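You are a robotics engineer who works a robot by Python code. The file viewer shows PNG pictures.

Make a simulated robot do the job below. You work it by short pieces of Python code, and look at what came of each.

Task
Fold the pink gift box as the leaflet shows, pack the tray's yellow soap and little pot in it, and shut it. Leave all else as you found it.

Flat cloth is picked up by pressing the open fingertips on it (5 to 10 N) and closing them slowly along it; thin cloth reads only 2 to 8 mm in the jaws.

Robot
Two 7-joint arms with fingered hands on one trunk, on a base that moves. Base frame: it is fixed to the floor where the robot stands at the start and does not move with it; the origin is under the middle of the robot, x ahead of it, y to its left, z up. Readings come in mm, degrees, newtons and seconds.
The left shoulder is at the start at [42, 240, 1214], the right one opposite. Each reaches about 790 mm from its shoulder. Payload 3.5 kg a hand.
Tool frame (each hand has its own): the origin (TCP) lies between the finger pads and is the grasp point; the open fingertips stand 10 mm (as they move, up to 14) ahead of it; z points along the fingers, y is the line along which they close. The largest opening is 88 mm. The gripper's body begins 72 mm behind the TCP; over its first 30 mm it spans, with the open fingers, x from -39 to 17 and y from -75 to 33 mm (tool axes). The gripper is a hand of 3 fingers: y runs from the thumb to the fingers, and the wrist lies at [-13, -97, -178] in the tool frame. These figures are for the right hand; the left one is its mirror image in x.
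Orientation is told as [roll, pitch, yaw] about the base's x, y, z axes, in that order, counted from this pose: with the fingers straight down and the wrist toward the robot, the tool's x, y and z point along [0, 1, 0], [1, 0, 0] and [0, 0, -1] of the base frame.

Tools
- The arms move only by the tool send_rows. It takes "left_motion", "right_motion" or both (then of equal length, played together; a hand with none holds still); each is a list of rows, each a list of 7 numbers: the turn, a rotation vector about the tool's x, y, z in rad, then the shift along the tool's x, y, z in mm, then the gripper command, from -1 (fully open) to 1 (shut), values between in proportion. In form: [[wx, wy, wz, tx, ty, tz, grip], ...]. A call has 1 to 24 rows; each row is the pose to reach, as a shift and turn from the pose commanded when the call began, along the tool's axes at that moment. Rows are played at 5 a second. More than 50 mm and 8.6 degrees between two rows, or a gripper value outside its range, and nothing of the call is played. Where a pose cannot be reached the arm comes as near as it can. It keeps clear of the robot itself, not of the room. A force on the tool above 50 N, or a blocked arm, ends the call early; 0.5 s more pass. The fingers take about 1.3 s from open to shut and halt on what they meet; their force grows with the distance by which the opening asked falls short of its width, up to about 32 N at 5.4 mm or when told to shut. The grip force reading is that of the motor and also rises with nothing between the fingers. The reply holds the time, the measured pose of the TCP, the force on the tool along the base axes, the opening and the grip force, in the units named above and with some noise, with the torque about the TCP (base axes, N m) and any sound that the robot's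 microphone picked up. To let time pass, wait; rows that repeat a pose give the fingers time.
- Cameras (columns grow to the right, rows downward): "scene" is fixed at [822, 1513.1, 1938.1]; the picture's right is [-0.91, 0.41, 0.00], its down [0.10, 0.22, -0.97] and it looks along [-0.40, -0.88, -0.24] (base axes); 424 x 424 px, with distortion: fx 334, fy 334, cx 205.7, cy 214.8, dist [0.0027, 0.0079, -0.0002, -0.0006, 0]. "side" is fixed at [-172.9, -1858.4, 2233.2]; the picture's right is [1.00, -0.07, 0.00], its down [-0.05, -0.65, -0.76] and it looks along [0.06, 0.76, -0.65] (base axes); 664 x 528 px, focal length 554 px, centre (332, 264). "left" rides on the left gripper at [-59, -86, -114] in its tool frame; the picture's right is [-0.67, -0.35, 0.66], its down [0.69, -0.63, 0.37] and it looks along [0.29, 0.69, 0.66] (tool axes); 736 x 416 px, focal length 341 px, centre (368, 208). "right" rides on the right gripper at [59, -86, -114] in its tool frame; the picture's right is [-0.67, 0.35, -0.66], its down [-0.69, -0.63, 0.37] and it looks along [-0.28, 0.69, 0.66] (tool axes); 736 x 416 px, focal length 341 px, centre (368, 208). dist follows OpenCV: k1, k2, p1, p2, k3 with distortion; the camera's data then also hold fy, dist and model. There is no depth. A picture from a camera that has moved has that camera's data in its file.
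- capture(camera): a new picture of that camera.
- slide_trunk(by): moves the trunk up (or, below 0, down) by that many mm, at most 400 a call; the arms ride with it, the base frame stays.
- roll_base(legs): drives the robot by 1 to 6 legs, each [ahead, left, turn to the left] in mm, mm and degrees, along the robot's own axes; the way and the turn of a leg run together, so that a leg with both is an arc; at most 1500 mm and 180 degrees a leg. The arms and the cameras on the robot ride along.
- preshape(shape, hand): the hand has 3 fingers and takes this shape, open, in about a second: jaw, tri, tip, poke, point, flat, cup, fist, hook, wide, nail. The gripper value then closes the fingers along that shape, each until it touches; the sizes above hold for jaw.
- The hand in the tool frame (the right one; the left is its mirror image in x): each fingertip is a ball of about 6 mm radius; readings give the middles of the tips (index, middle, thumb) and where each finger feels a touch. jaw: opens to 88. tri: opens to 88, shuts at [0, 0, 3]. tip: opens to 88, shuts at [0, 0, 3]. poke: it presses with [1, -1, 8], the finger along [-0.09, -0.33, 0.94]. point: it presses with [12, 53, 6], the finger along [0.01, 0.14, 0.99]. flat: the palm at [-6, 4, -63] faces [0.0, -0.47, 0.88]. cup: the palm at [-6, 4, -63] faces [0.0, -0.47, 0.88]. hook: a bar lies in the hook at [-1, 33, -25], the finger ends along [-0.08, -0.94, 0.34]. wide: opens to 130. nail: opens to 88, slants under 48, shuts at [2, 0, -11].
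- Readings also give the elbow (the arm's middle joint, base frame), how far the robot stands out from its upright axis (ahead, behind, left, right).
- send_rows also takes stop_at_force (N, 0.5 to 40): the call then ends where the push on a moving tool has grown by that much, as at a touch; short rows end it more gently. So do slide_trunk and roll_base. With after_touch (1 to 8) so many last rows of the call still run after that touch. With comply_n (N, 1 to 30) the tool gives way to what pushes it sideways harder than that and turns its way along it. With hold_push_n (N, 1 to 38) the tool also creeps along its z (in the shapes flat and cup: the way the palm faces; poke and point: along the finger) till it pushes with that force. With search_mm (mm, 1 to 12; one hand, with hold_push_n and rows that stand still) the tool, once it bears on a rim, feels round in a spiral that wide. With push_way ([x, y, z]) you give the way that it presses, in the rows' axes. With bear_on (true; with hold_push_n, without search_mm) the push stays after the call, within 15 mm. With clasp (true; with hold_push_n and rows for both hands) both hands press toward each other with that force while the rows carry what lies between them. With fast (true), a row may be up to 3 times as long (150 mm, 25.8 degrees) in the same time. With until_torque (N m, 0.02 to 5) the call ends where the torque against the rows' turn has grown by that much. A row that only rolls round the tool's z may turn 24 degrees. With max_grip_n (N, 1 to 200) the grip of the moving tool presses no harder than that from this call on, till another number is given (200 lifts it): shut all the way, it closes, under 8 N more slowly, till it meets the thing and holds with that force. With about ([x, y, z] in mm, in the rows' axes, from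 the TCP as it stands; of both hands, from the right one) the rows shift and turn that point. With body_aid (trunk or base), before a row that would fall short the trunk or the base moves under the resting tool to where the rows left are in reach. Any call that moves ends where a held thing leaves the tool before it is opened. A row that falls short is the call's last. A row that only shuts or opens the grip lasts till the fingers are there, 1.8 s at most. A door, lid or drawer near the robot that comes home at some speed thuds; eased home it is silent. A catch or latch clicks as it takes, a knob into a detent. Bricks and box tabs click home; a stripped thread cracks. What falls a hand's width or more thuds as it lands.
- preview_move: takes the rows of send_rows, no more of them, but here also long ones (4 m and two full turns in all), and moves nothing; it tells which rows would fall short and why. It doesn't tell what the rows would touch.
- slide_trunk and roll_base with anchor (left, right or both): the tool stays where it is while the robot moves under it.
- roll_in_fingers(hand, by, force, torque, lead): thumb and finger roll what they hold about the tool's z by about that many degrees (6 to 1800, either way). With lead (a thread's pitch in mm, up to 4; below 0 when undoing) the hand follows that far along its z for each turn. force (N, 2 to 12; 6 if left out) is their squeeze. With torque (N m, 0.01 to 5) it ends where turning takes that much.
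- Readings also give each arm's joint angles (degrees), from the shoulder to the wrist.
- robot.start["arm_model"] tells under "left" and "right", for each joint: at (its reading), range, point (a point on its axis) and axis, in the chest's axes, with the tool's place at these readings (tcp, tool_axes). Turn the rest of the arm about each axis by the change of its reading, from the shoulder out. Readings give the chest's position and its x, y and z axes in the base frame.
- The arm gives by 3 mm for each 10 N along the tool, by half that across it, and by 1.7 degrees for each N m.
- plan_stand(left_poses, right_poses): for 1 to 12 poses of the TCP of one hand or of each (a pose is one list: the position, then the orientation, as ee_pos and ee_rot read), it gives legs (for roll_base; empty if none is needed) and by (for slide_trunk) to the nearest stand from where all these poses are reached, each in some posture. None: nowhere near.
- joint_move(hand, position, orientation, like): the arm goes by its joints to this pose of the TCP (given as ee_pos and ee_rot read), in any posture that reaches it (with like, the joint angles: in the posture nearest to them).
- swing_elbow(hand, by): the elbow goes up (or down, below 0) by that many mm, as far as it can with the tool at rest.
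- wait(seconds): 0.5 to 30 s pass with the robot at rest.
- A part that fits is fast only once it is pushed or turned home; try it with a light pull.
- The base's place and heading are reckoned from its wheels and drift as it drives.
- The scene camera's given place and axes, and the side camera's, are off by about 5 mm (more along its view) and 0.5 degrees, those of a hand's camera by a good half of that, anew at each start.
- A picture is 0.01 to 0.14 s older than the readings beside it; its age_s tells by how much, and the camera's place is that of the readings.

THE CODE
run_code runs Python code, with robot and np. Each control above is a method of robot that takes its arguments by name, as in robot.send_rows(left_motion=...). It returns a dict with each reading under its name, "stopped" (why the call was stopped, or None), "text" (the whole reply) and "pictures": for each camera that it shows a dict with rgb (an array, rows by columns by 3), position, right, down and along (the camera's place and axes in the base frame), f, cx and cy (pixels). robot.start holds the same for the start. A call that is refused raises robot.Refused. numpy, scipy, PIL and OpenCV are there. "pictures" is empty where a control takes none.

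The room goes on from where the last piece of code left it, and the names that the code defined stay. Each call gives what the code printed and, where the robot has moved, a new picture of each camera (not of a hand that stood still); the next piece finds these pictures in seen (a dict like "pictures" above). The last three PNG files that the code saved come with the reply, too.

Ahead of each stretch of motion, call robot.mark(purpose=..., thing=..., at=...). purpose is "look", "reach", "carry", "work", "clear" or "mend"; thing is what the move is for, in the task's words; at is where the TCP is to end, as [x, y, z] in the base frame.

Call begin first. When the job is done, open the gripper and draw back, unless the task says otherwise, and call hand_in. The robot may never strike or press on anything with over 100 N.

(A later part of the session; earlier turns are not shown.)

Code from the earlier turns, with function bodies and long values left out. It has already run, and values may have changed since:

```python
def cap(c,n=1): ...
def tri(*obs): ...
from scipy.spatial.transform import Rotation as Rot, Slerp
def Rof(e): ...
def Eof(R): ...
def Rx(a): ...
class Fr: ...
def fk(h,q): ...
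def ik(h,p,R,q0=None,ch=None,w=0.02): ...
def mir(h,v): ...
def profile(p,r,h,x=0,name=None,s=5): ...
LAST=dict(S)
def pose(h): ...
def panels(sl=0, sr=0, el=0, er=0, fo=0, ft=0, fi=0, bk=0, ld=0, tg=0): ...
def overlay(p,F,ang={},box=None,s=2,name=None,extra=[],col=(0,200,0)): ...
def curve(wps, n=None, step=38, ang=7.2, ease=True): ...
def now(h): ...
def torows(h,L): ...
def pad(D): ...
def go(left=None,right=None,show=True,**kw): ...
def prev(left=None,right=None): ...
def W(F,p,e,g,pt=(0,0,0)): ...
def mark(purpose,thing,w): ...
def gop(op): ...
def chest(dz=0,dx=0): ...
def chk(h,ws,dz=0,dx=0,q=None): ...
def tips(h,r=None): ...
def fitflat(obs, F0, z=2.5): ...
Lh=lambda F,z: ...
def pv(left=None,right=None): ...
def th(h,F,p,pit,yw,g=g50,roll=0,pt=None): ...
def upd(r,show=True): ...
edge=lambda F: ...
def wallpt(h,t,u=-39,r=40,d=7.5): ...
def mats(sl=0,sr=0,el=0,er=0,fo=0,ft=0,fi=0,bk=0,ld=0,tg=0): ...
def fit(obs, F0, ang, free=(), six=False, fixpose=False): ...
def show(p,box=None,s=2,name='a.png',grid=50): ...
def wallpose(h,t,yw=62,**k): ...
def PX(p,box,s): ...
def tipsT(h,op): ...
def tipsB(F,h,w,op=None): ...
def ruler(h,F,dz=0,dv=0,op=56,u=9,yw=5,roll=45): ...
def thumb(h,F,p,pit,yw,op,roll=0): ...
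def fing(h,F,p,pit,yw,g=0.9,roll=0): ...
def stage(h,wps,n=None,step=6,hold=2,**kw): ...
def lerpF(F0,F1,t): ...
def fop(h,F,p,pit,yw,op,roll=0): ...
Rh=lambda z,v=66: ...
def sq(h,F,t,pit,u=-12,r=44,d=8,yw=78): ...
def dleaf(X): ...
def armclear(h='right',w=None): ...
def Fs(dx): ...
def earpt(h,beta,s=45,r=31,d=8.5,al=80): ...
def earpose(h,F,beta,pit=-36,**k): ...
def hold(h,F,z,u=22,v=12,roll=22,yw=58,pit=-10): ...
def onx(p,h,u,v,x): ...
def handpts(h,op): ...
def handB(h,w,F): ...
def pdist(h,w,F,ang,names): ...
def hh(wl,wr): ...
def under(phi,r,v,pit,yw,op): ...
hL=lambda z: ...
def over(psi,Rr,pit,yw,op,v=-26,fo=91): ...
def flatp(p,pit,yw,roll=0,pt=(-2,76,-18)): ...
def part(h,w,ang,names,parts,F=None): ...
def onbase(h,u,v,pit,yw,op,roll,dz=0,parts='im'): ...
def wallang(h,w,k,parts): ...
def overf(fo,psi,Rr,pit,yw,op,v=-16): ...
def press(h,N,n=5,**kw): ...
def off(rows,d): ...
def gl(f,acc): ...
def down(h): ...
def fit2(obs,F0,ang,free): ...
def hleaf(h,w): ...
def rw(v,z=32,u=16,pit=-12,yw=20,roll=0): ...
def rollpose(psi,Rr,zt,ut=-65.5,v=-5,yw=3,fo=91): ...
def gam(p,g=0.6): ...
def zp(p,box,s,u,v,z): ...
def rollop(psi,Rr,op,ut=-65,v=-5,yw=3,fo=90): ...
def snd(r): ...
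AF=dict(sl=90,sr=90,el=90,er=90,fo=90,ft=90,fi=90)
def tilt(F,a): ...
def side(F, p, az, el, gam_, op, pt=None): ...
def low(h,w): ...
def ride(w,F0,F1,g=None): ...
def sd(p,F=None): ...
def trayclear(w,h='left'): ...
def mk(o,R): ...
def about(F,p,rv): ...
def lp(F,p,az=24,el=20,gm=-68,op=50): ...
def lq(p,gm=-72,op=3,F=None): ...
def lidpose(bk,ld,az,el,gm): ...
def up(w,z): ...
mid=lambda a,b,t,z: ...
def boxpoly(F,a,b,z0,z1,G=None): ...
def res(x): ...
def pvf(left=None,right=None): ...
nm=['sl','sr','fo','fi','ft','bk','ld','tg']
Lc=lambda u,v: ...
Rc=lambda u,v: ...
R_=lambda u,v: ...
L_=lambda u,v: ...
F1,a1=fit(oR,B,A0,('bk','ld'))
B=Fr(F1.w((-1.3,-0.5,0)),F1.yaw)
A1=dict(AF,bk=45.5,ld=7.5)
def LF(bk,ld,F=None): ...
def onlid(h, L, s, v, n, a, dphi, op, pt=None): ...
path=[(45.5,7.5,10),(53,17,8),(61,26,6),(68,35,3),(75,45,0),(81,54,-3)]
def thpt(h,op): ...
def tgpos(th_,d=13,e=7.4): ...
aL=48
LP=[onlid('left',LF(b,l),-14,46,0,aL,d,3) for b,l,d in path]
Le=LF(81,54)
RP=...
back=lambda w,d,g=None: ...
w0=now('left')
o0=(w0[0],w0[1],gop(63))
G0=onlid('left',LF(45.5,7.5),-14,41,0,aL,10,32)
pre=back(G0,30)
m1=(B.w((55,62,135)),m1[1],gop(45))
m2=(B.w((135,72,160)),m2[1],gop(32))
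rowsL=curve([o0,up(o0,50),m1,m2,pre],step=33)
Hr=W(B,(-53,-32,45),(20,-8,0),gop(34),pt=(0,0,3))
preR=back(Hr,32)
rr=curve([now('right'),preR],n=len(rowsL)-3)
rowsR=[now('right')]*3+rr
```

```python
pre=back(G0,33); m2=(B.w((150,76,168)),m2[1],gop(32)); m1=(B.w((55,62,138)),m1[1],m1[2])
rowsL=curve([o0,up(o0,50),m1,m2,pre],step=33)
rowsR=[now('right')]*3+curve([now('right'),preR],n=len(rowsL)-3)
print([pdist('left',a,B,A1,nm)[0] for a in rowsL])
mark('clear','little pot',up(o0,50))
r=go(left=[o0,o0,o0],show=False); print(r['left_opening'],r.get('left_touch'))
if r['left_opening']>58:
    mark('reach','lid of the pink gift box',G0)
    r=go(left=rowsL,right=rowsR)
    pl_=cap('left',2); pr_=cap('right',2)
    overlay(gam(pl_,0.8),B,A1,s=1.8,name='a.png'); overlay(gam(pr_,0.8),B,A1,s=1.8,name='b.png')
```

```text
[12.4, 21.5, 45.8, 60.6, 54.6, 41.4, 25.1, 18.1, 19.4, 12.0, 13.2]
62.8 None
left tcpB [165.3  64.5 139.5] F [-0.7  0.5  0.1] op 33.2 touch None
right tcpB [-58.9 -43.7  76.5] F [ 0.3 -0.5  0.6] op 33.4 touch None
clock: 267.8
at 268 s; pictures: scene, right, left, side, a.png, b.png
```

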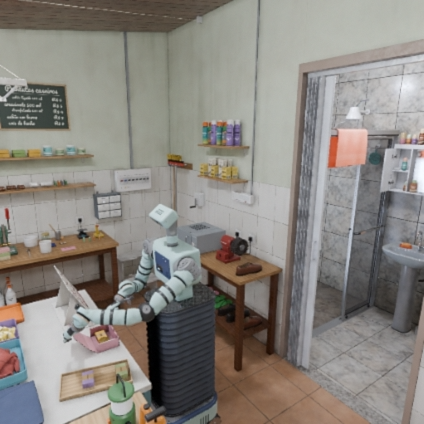

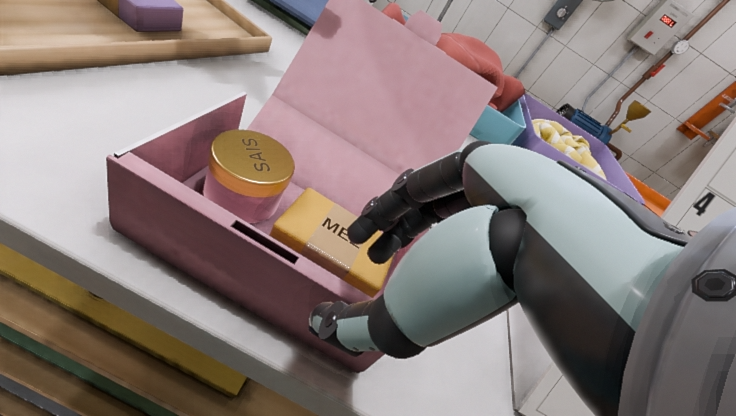

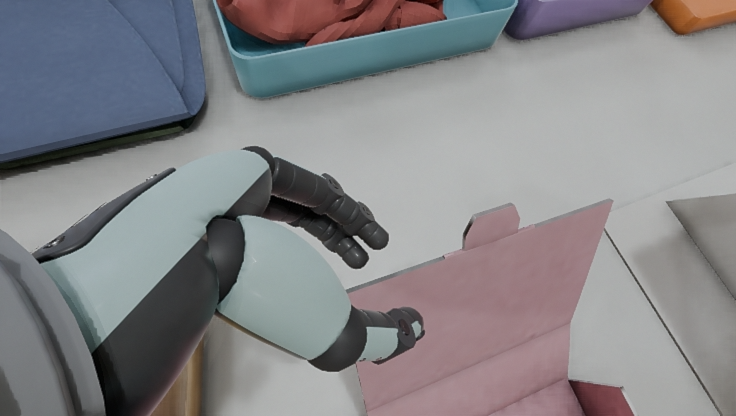

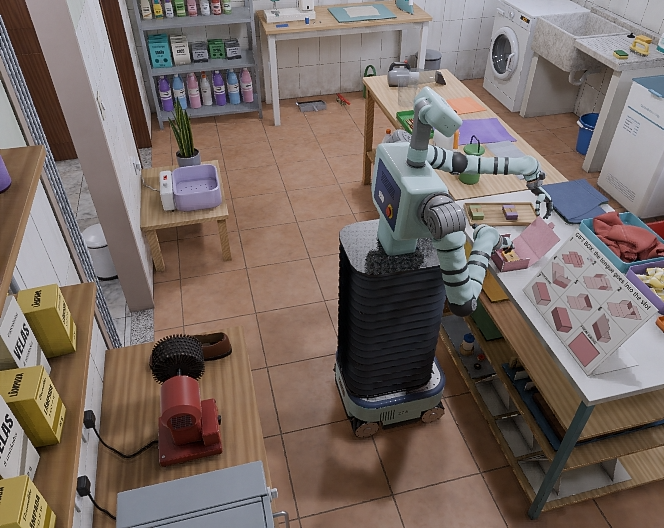

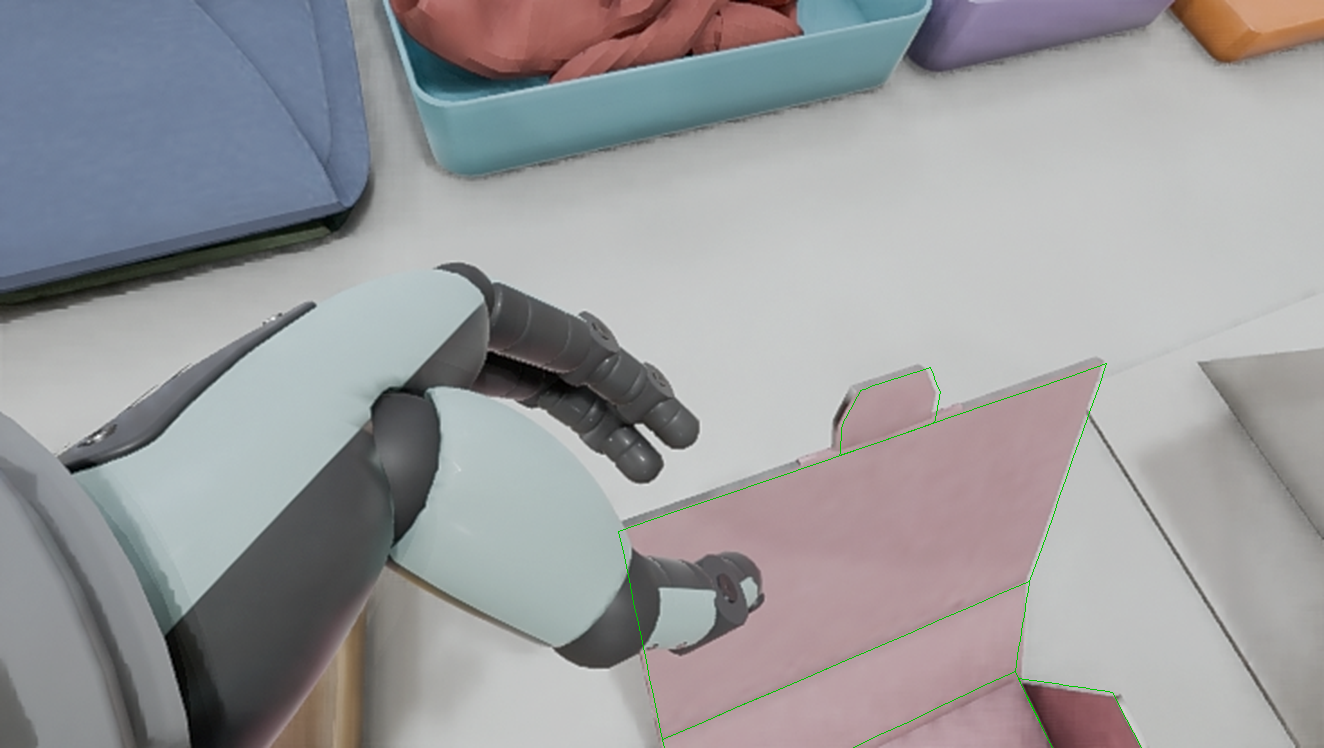

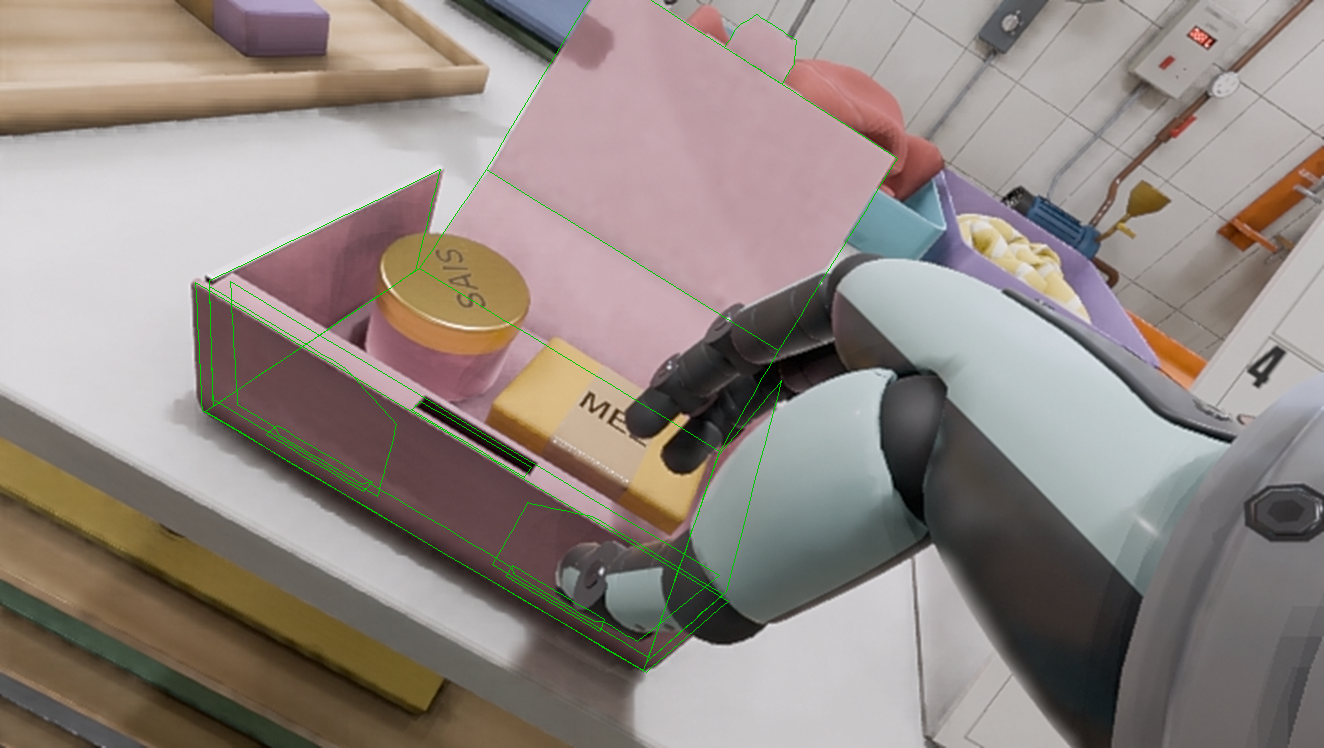

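```python
sg=lambda w,op:(w[0],w[1],gop(op))
Hr=W(B,(-53.5,-32,44),(20,-8,0),gop(26),pt=(0,0,3))
rl=curve([now('left'),sg(G0,20)],n=4); rr=curve([now('right'),Hr],n=4)
r=go(left=rl+[sg(G0,8),sg(G0,0),sg(G0,0)],right=rr+[sg(Hr,14),sg(Hr,3),sg(Hr,3)],max_grip_n=12)
print(r['left_grip_force'],r['right_grip_force'],r['left_fingertips'],r['right_fingertips'])
print(LF(45.5,7.5).l(tips('left')),B.l(tips('right')))
pl_=cap('left',2); pr_=cap('right',2)
overlay(gam(pl_,0.8),B,A1,s=1.8,name='a.png'); overlay(gam(pr_,0.8),B,A1,s=1.8,name='b.png')
```

```text
left tcpB [151.1  42.1 117.4] F [-0.3 -0.5 -0.8] op 6.4 touch [[-6.0, 2.5, 2.3], [8.9, 0.9, 0.3], [-0.9, -1.2, 1.1]]
right tcpB [-53.4 -33.2  46.3] F [-1.2  0.3  1.3] op 10.4 touch [[5.1, 6.0, 2.0], [-8.5, 6.8, 1.9], [-0.1, -3.9, 2.1]]
clock: 271.1
12.0 12.1 [[-5.7, 5.6, 3.4], [9.5, 6.2, 1.4], [-1.0, -4.8, 0.9]] [[5.1, 8.6, 3.2], [-8.3, 9.8, 2.8], [1.4, -7.7, 1.4]]
[[-11.1  35.6  -3.9]
 [-19.5  48.2  -6. ]
 [-14.2  40.7   6.2]] [[-44.7 -27.3  46.3]
 [-43.  -40.   42.2]
 [-60.9 -31.3  44.4]]
at 271 s; pictures: scene, right, left, side, a.png, b.png
```

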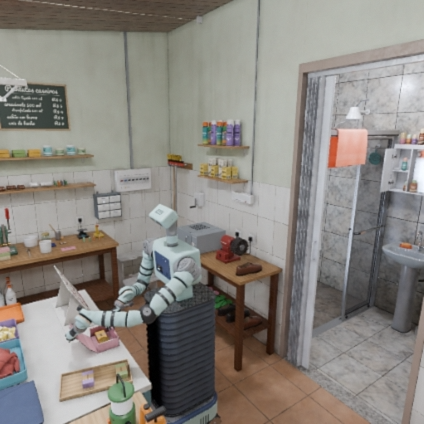

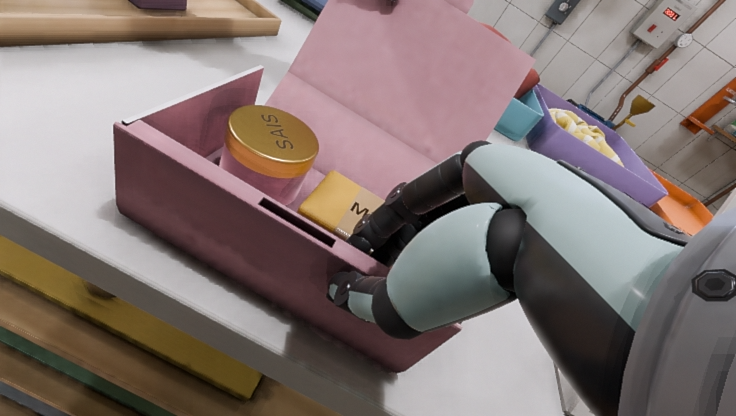

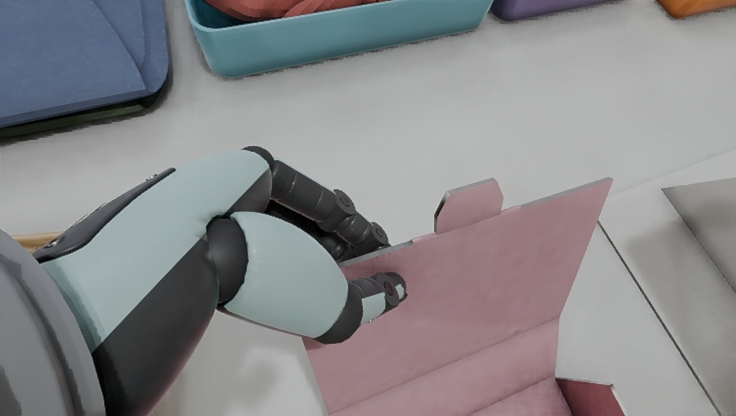

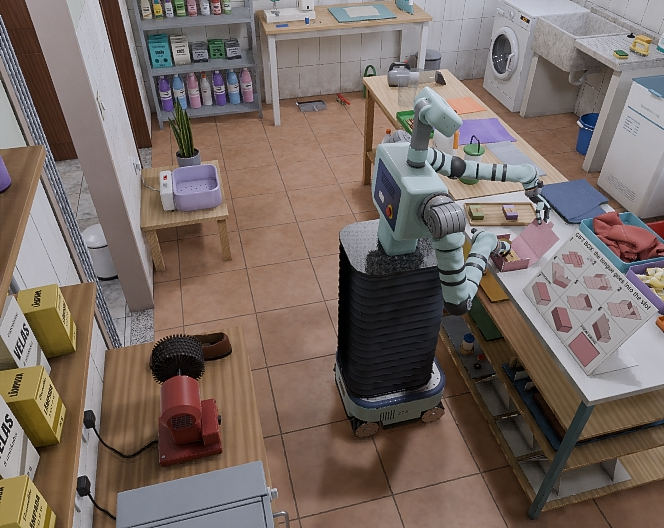

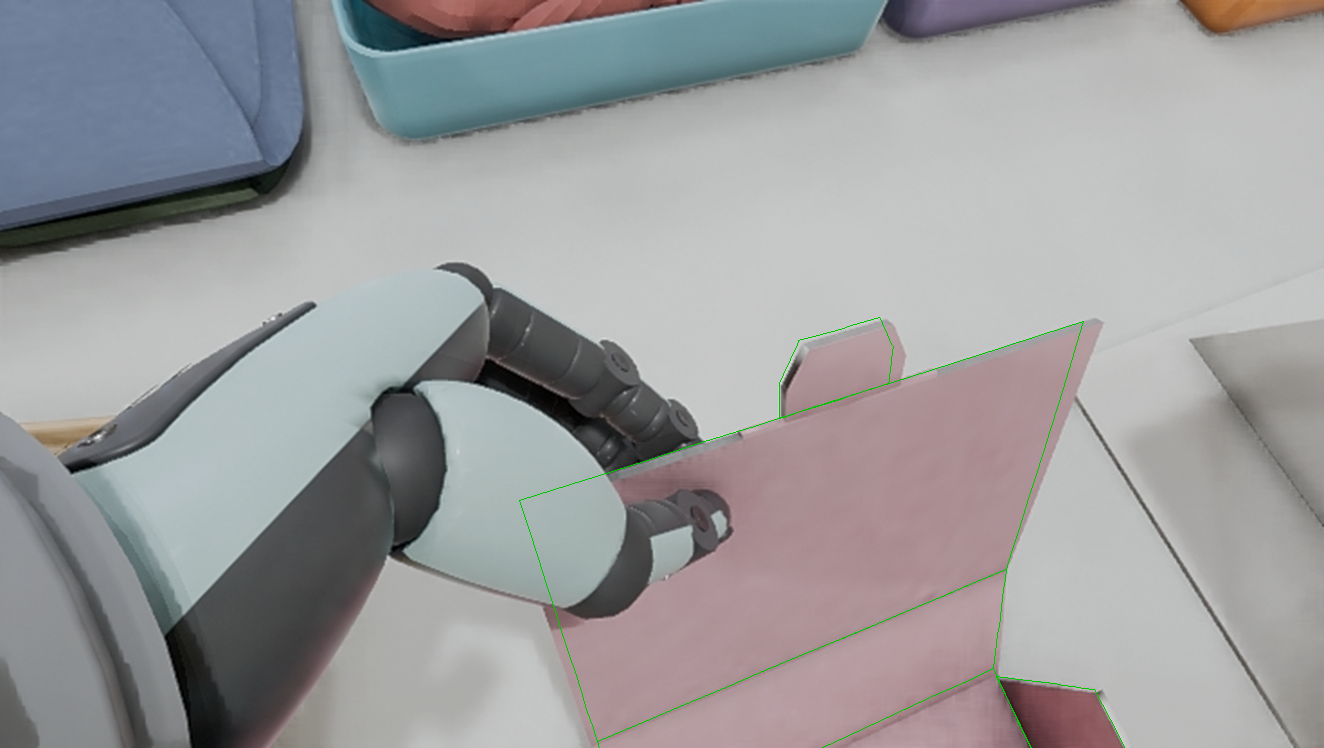

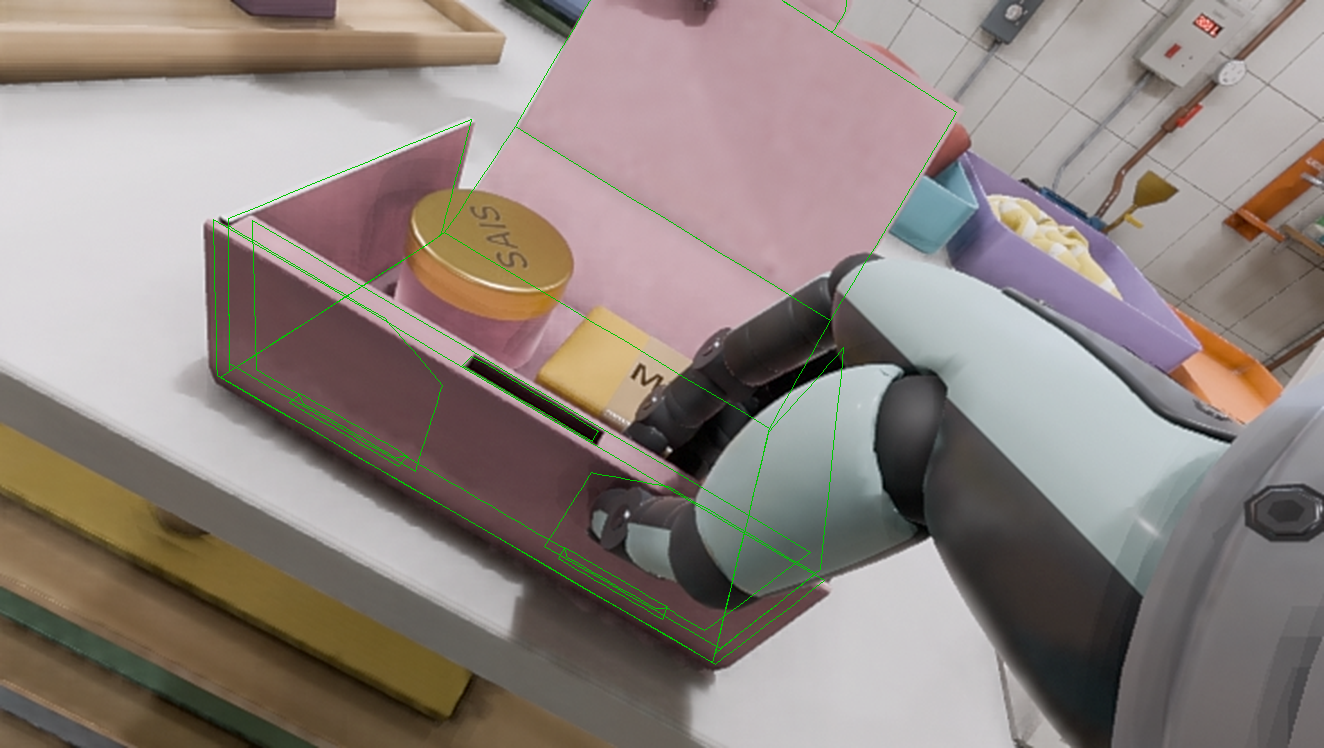

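```python
path=[(45.5,7.5,10),(52,17,8),(60,26,6),(68,35,3),(75,45,0),(81,54,-3)]
LP=[onlid('left',LF(b,l),-14,41,0,aL,d,0) for b,l,d in path]
mark('work','lid of the pink gift box',LP[-1])
r=go(left=curve([now('left')]+LP[1:4],step=16,ang=6))
print(r['left_grip_force'],r['right_grip_force'],r['left_fingertips'],r['right_fingertips'])
A2=dict(AF,bk=68,ld=35)
pl_=cap('left',2); pr_=cap('right',2)
overlay(gam(pl_,0.8),B,A2,s=1.8,name='a.png'); overlay(gam(pr_,0.8),B,A2,s=1.8,name='b.png')
```

```text
left tcpB [ 55.3  43.2 149. ] F [ 0.1 -0.2  2.7] op 5.3 touch [[-5.0, 1.8, 3.4], [8.9, 0.4, 1.6], [-1.0, -1.9, 1.1]]
right tcpB [-53.6 -33.   46.5] F [ 1.6 -0.4  0.1] op 9.6 touch [[4.9, 5.6, 1.5], [-9.0, 5.4, 1.4], [0.2, -3.4, 1.7]]
clock: 273.2
12.2 12.3 [[-5.4, 5.5, 3.0], [9.5, 6.2, 1.4], [-1.0, -4.8, 0.9]] [[5.1, 8.6, 3.2], [-8.9, 10.0, 1.8], [0.3, -7.9, 1.5]]
at 273 s; pictures: scene, left, side, a.png, b.png
```

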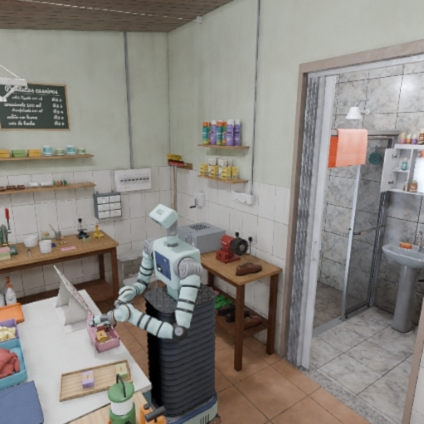

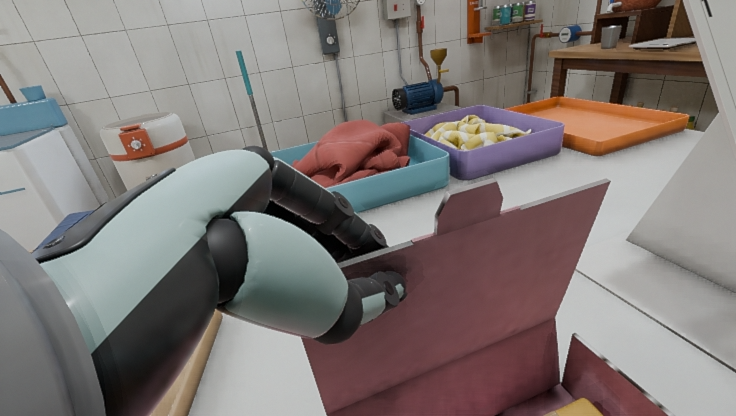

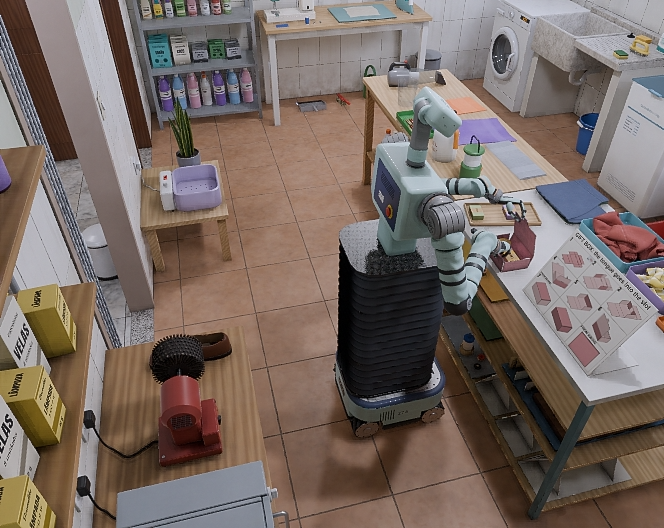

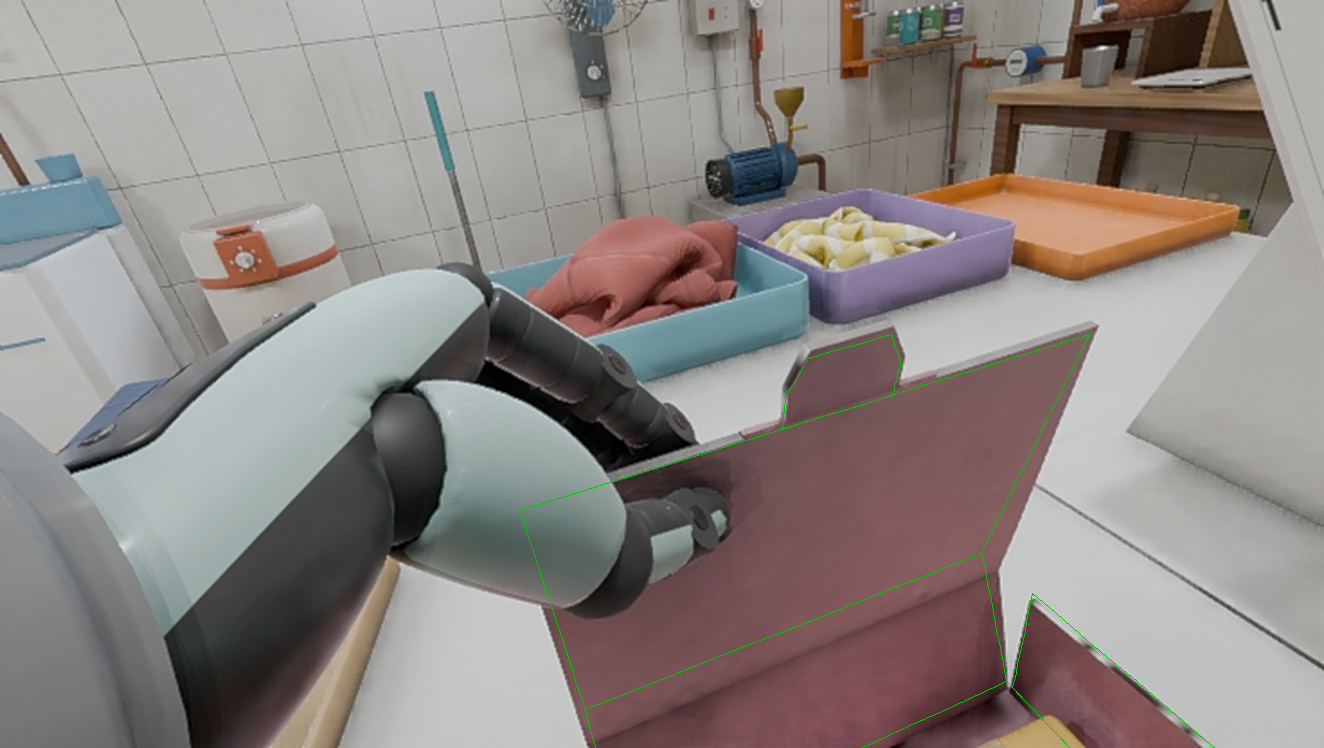

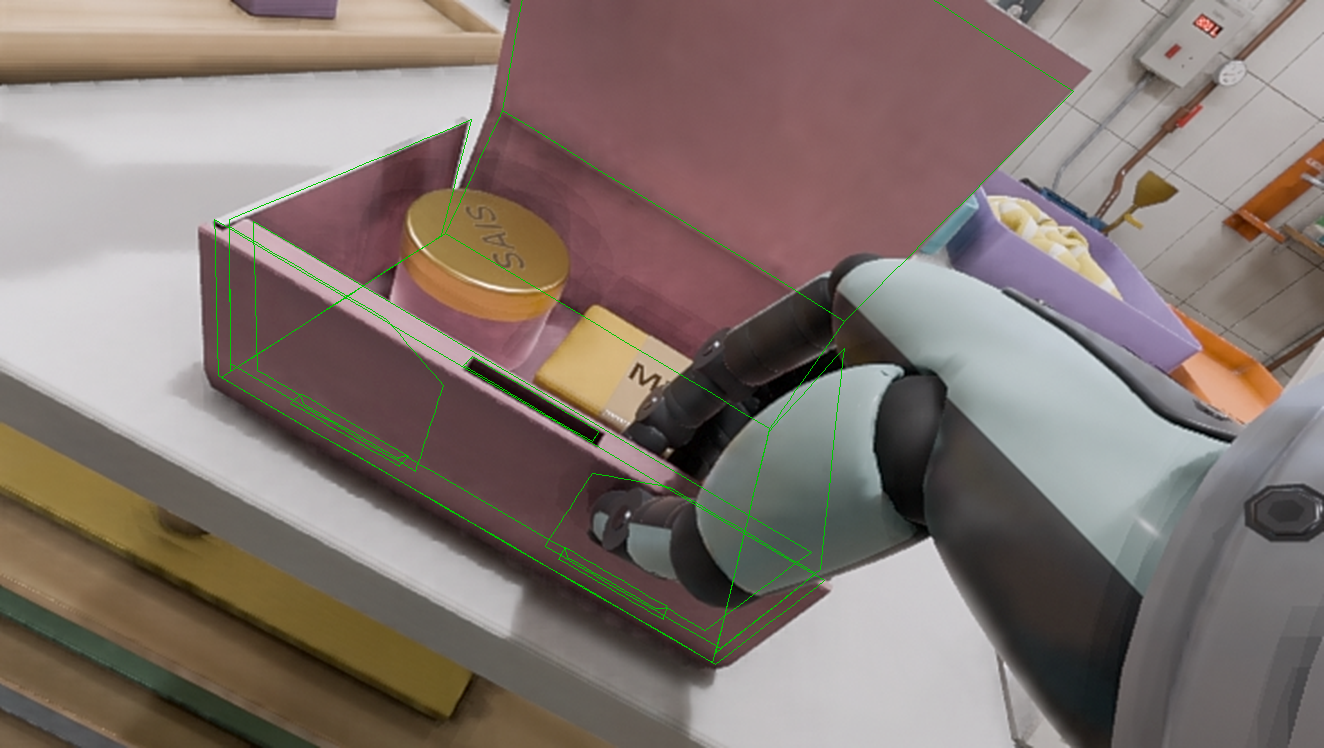

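```python
l_=lambda u,v,s=1.8:(pl_,u/s-.5,v/s-.5); r_=lambda u,v,s=1.8:(pr_,u/s-.5,v/s-.5)
obs=[(*l_(1098,325),'ld',(220,-81.5,1)),(*l_(998,566),'bk',(112,-81.5,1)),(*l_(1031,598),'sr',(53,-135,1)),(*r_(1091,70),'ld',(220,-81.5,1)),(*r_(493,106),'bk',(112,81.5,1)),(*r_(466,121),'sl',(53,135,1)),(*r_(208,383),'fo',(-56,82.5,0)),(*r_(712,671),'fo',(-56,-82.5,0))]
F2,a2=fit(obs,B,A2,('bk','ld')); print(B.l(F2.o),F2.yaw-B.yaw)
L2=LF(a2['bk'],a2['ld'],F2); print(L2.l(tips('left')),L2.l(LAST['left_ee_pos']),Eof(B.R.T@Rof(LAST['left_ee_rot'])),LAST['left_torque'])
```

```text
T [ 79.9 -34.6   0. ] yaw 8.3 roll,pitch [ 0. -0.] {'sl': 90.0, 'sr': 90.0, 'el': 90.0, 'er': 90.0, 'fo': 90.0, 'ft': 90.0, 'fi': 90.0, 'bk': 77.3, 'ld': 21.7} res [0.5 0.7 0.8 2.3 1.7 0.6 0.7 0.6]
[-1.2  1.   0. ] 0.2694290026771551
[[-11.9  36.   -8.4]
 [-20.6  48.1 -10.1]
 [-14.5  40.6   1.7]] [-13.9  42.   -3.1] [-42.3 -15.9   0.4] [-0.02, 0.01, 0.05]
at 273 s; pictures: none, as the robot has not moved
```

```python
B=Fr(B.w((-0.8,0.6,0)),B.yaw+0.2)
LP2=[onlid('left',LF(b,l),-14,41,0,aL,d,0) for b,l,d in((74,45,2),(80,56,1))]
print(hh(LP2[-1],now('right')),pdist('right',now('right'),B,dict(AF,bk=82,ld=54),['ld','tg']))
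r=go(left=curve([now('left')]+LP2,step=16,ang=6))
print(r['left_grip_force'],r['right_grip_force'],r['left_fingertips'],r['right_fingertips'],r['left_torque'])
A2=dict(AF,bk=82,ld=51)
pl_=cap('left',3); pr_=cap('right',3)
overlay(gam(pl_,0.7),B,A2,s=1.8,name='a.png'); overlay(gam(pr_,0.7),B,A2,s=1.8,name='b.png')
```

```text
(57.5, 'c1.0', 'c1.0') (17.5, 'ld', 'p0.0', [220.0, -59.0])
left tcpB [ -5.7  41.  122. ] F [-0.2 -2.   3.3] op 6.4 touch [[-4.9, 2.5, 3.5], [9.0, 2.6, 1.0], [-0.8, -0.6, 0.7]]
right tcpB [-52.9 -33.6  46.4] F [1.1 2.7 0. ] op 9.6 touch [[5.5, 6.6, 1.8], [-9.1, 5.4, 2.5], [-0.6, -3.8, 1.6]]
clock: 275.2
11.6 12.2 [[-4.4, 4.8, 3.3], [8.9, 5.8, 0.8], [-1.0, -4.8, 0.9]] [[5.1, 8.6, 3.2], [-8.9, 10.0, 1.8], [0.3, -7.9, 1.5]] [-0.02, 0.01, 0.04]
at 275 s; pictures: scene, left, side, a.png, b.png
```

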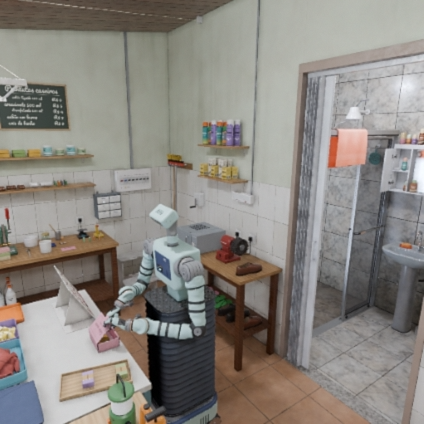

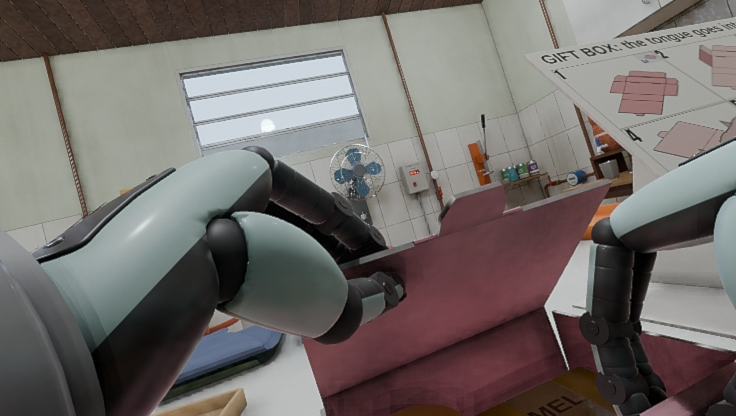

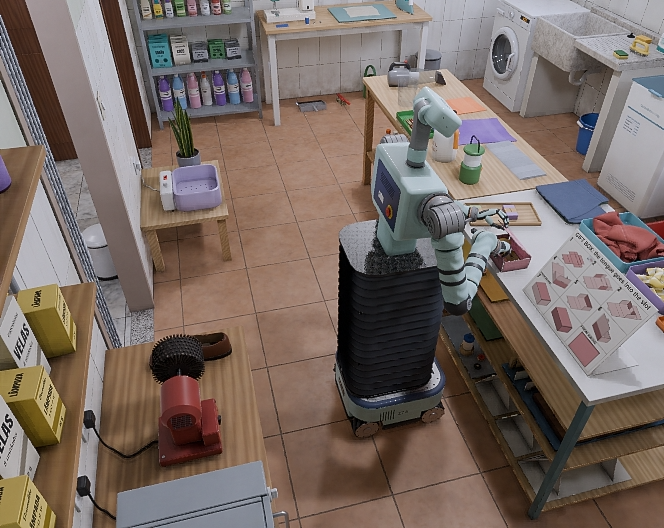

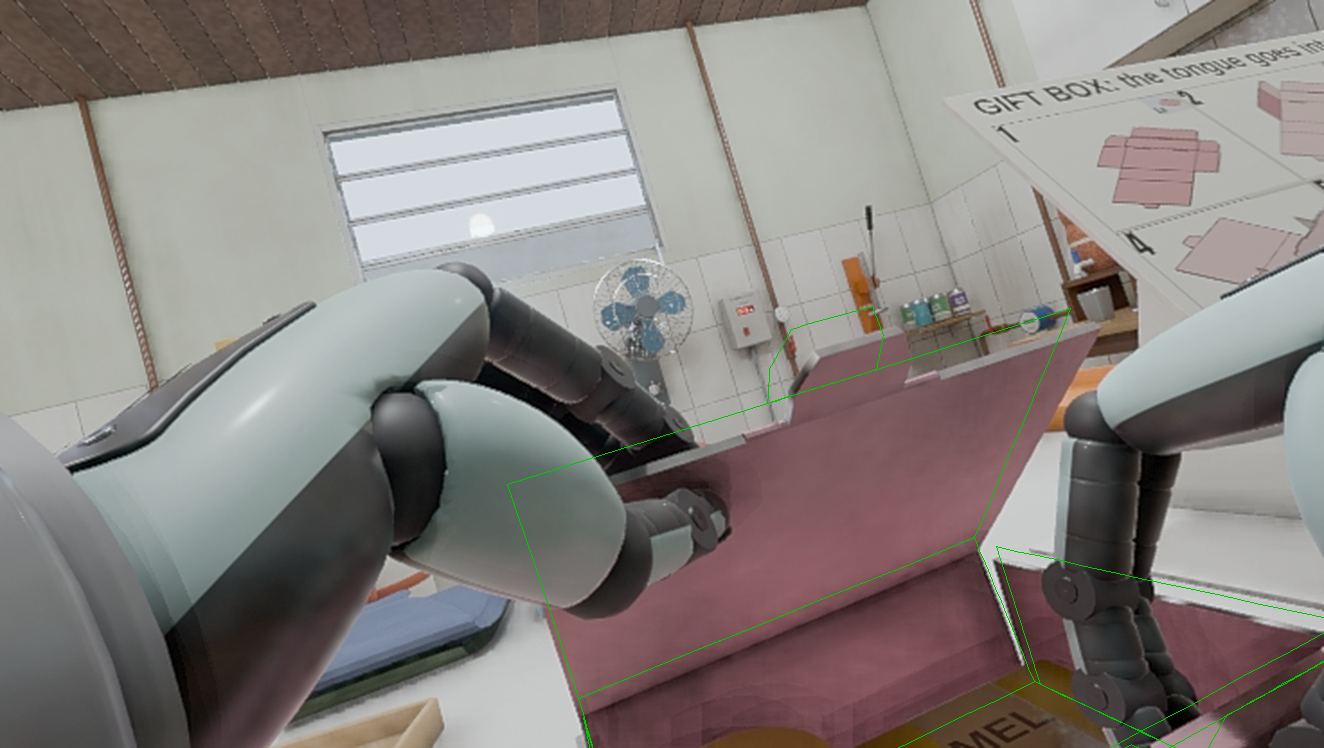

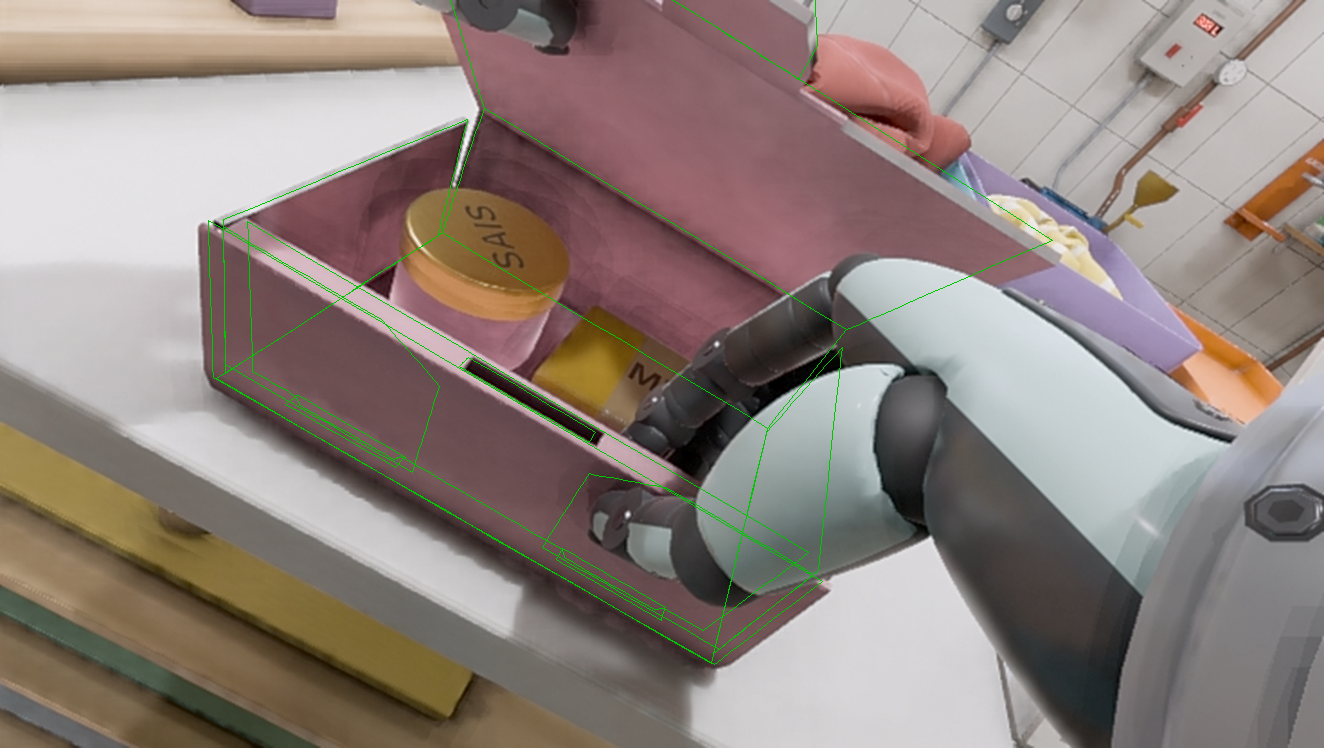

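```python
oR=[(*r_(1060,260),'ld',(220,-81.5,1)),(*r_(481,112),'bk',(112,81.5,2)),(*r_(466,121),'sl',(53,135,1)),(*r_(208,383),'fo',(-56,82.5,0)),(*r_(712,671),'fo',(-56,-82.5,0)),(*r_(812,17),'tg',(241,-11,1))]
oL=[(*l_(1099,326),'ld',(220,-81.5,1)),(*l_(977,550),'bk',(112,-81.5,1)),(*l_(995,561),'sr',(53,-135,1)),(*l_(816,353),'tg',(241,11,1)),(*l_(896,330),'tg',(241,-11,1))]
Fa,aa=fit(oR,B,A2,('bk','ld')); Fb,ab=fit(oL,B,A2,('bk','ld')); Fc,ac=fit(oR+oL,B,A2,('bk','ld','tg'))
for F_,a_ in((Fa,aa),(Fb,ab),(Fc,ac)):
    L_=LF(a_['bk'],a_['ld'],F_); print(B.l(L_.o),L_.l(tips('left')).ravel())
print(B.l(tri(r_(1060,260),l_(1099,326))[0]),B.l(tri(r_(812,17),l_(896,330))[0]))
```

```text
T [ 79.  -35.5   0. ] yaw 8.3 roll,pitch [0. 0.] {'sl': 90.0, 'sr': 90.0, 'el': 90.0, 'er': 90.0, 'fo': 90.0, 'ft': 90.0, 'fi': 90.0, 'bk': 85.0, 'ld': 49.5} res [0.9 0.6 0.8 0.3 1.2 0.9]
T [ 70.7 -27.9   0. ] yaw 9.5 roll,pitch [-0.  0.] {'sl': 90.0, 'sr': 90.0, 'el': 90.0, 'er': 90.0, 'fo': 90.0, 'ft': 90.0, 'fi': 90.0, 'bk': 81.9, 'ld': 55.2} res [1.1 1.5 1.  1.5 1. ]
T [ 79.1 -34.9   0. ] yaw 8.6 roll,pitch [ 0. -0.] {'sl': 90.0, 'sr': 90.0, 'el': 90.0, 'er': 90.0, 'fo': 90.0, 'ft': 90.0, 'fi': 90.0, 'bk': 83.1, 'ld': 52.9, 'tg': 0.3} res [3.4 1.1 0.3 0.5 0.7 3.2 2.5 4.2 4.9 2.1 2.4]
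[-16.1  -0.6 133.8] [-15.   36.1  -3.9 -22.   47.6  -5.3 -15.9  40.3   5.6]
[-25.1   6.5 129.9] [-19.5  28.6 -12.5 -26.8  40.  -13.8 -20.1  32.9  -3. ]
[-16.2  -0.  131.6] [-13.7  35.5  -5.2 -20.8  47.   -6.5 -14.5  39.7   4.3]
[-12.3 -85.2 131.1] [-26.8 -12.7 146.1]
at 275 s; pictures: none, as the robot has not moved
```

```python
B=Fa; A2=dict(AF,bk=84.5,ld=50.7); Le=LF(84.5,50.7); aR=62
def tpose(s,n,op=16,v=-1,L=None,dphi=-3): return onlid('right',L or Le,s,v,n,aR,dphi,op,pt=thpt('right',op))
S0=tpose(13,22)
w0=now('right'); o0=sg(w0,24)
def orient(t): return Slerp([0,1],Rot.from_matrix([w0[1],S0[1]]))(t).as_matrix()
wps=[o0,(B.w((-56,-38,68)),orient(0.3),gop(24)),(B.w((-72,-36,105)),orient(0.65),gop(20)),(B.w((-58,-24,155)),orient(0.9),gop(16)),(B.w((-25,-10,177)),orient(1),gop(16)),S0]
rowsR=curve(wps,step=26)
for b in rowsR: print(B.l(b[0]),pdist('right',b,B,A2,nm)[:3],hh(now('left'),b))
print(pvf(right=rowsR))
```

```text
[-52.9 -35.9  54.1] (6.7, 'fo', 't0.0') (62.7, 'c1.0', 'c1.0')
[-56.6 -38.   70. ] (11.0, 'ft', 't0.0') (71.7, 'c1.0', 'c1.0')
[-67.9 -36.6  90.9] (20.2, 'ld', 'm2.0') (72.1, 't0.2', 'i0.0')
[-71.4 -35.4 114.1] (25.9, 'ld', 'm1.0') (72.0, 't0.4', 'i0.0')
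[-64.9 -29.4 139.9] (16.2, 'tg', 'i0.0') (69.1, 'i0.0', 'i0.0')
[-54.2 -21.8 160.1] (14.5, 'tg', 'm0.0') (64.6, 'i1.4', 'i0.0')
[-33.1 -13.  175.4] (13.5, 'tg', 't0.0') (55.3, 'i1.8', 'i0.0')
[-10.5  -5.4 174.1] (9.9, 'tg', 't0.4') (42.7, 'i0.8', 't0.0')
[  0.3  -2.5 168.4] (6.5, 'tg', 't1.0') (34.6, 'i0.6', 't0.0')
every row is in reach
at 275 s; pictures: scene, side
```

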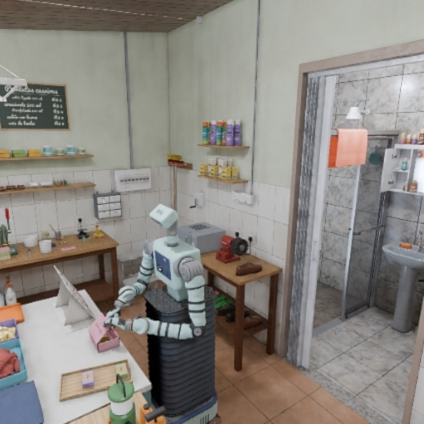

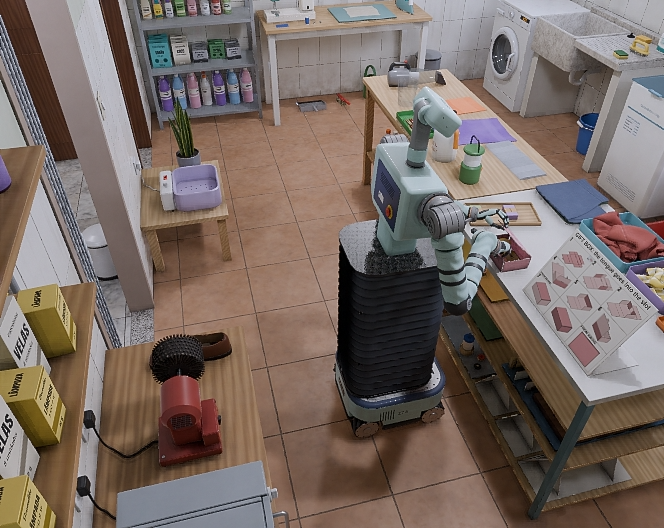

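```python
mark('reach','tongue of the lid',S0)
rows=[o0,o0]+rowsR
r=go(right=rows,left=[now('left')]*len(rows),max_grip_n=16)
print(r['left_grip_force'],r['left_fingertips'],Le.l(tips('right')))
pl_=cap('left',3); pr_=cap('right',3)
overlay(gam(pl_,0.7),B,A2,s=1.8,name='a.png'); overlay(gam(pr_,0.7),B,A2,s=1.8,name='b.png')
```

```text
left tcpB [ -2.   42.5 120.1] F [-0.3  0.5  0.6] op 3.3 touch [[-9.2, 0.7, 2.3], [8.5, 0.9, 2.9], [-1.8, -2.2, 1.3]]
right tcpB [  1.7  -0.3 169.8] F [-0.5 -0.4  0.2] op 17.5 touch None
clock: 278.7
15.8 [[-8.7, 4.1, 2.2], [8.7, 6.8, 2.4], [-0.8, -6.5, 1.4]] [[ 13.1   5.7 -51.9]
 [  6.3  -8.1 -52.3]
 [ 13.2   0.1 -22.6]]
at 279 s; pictures: scene, right, side, a.png, b.png
```

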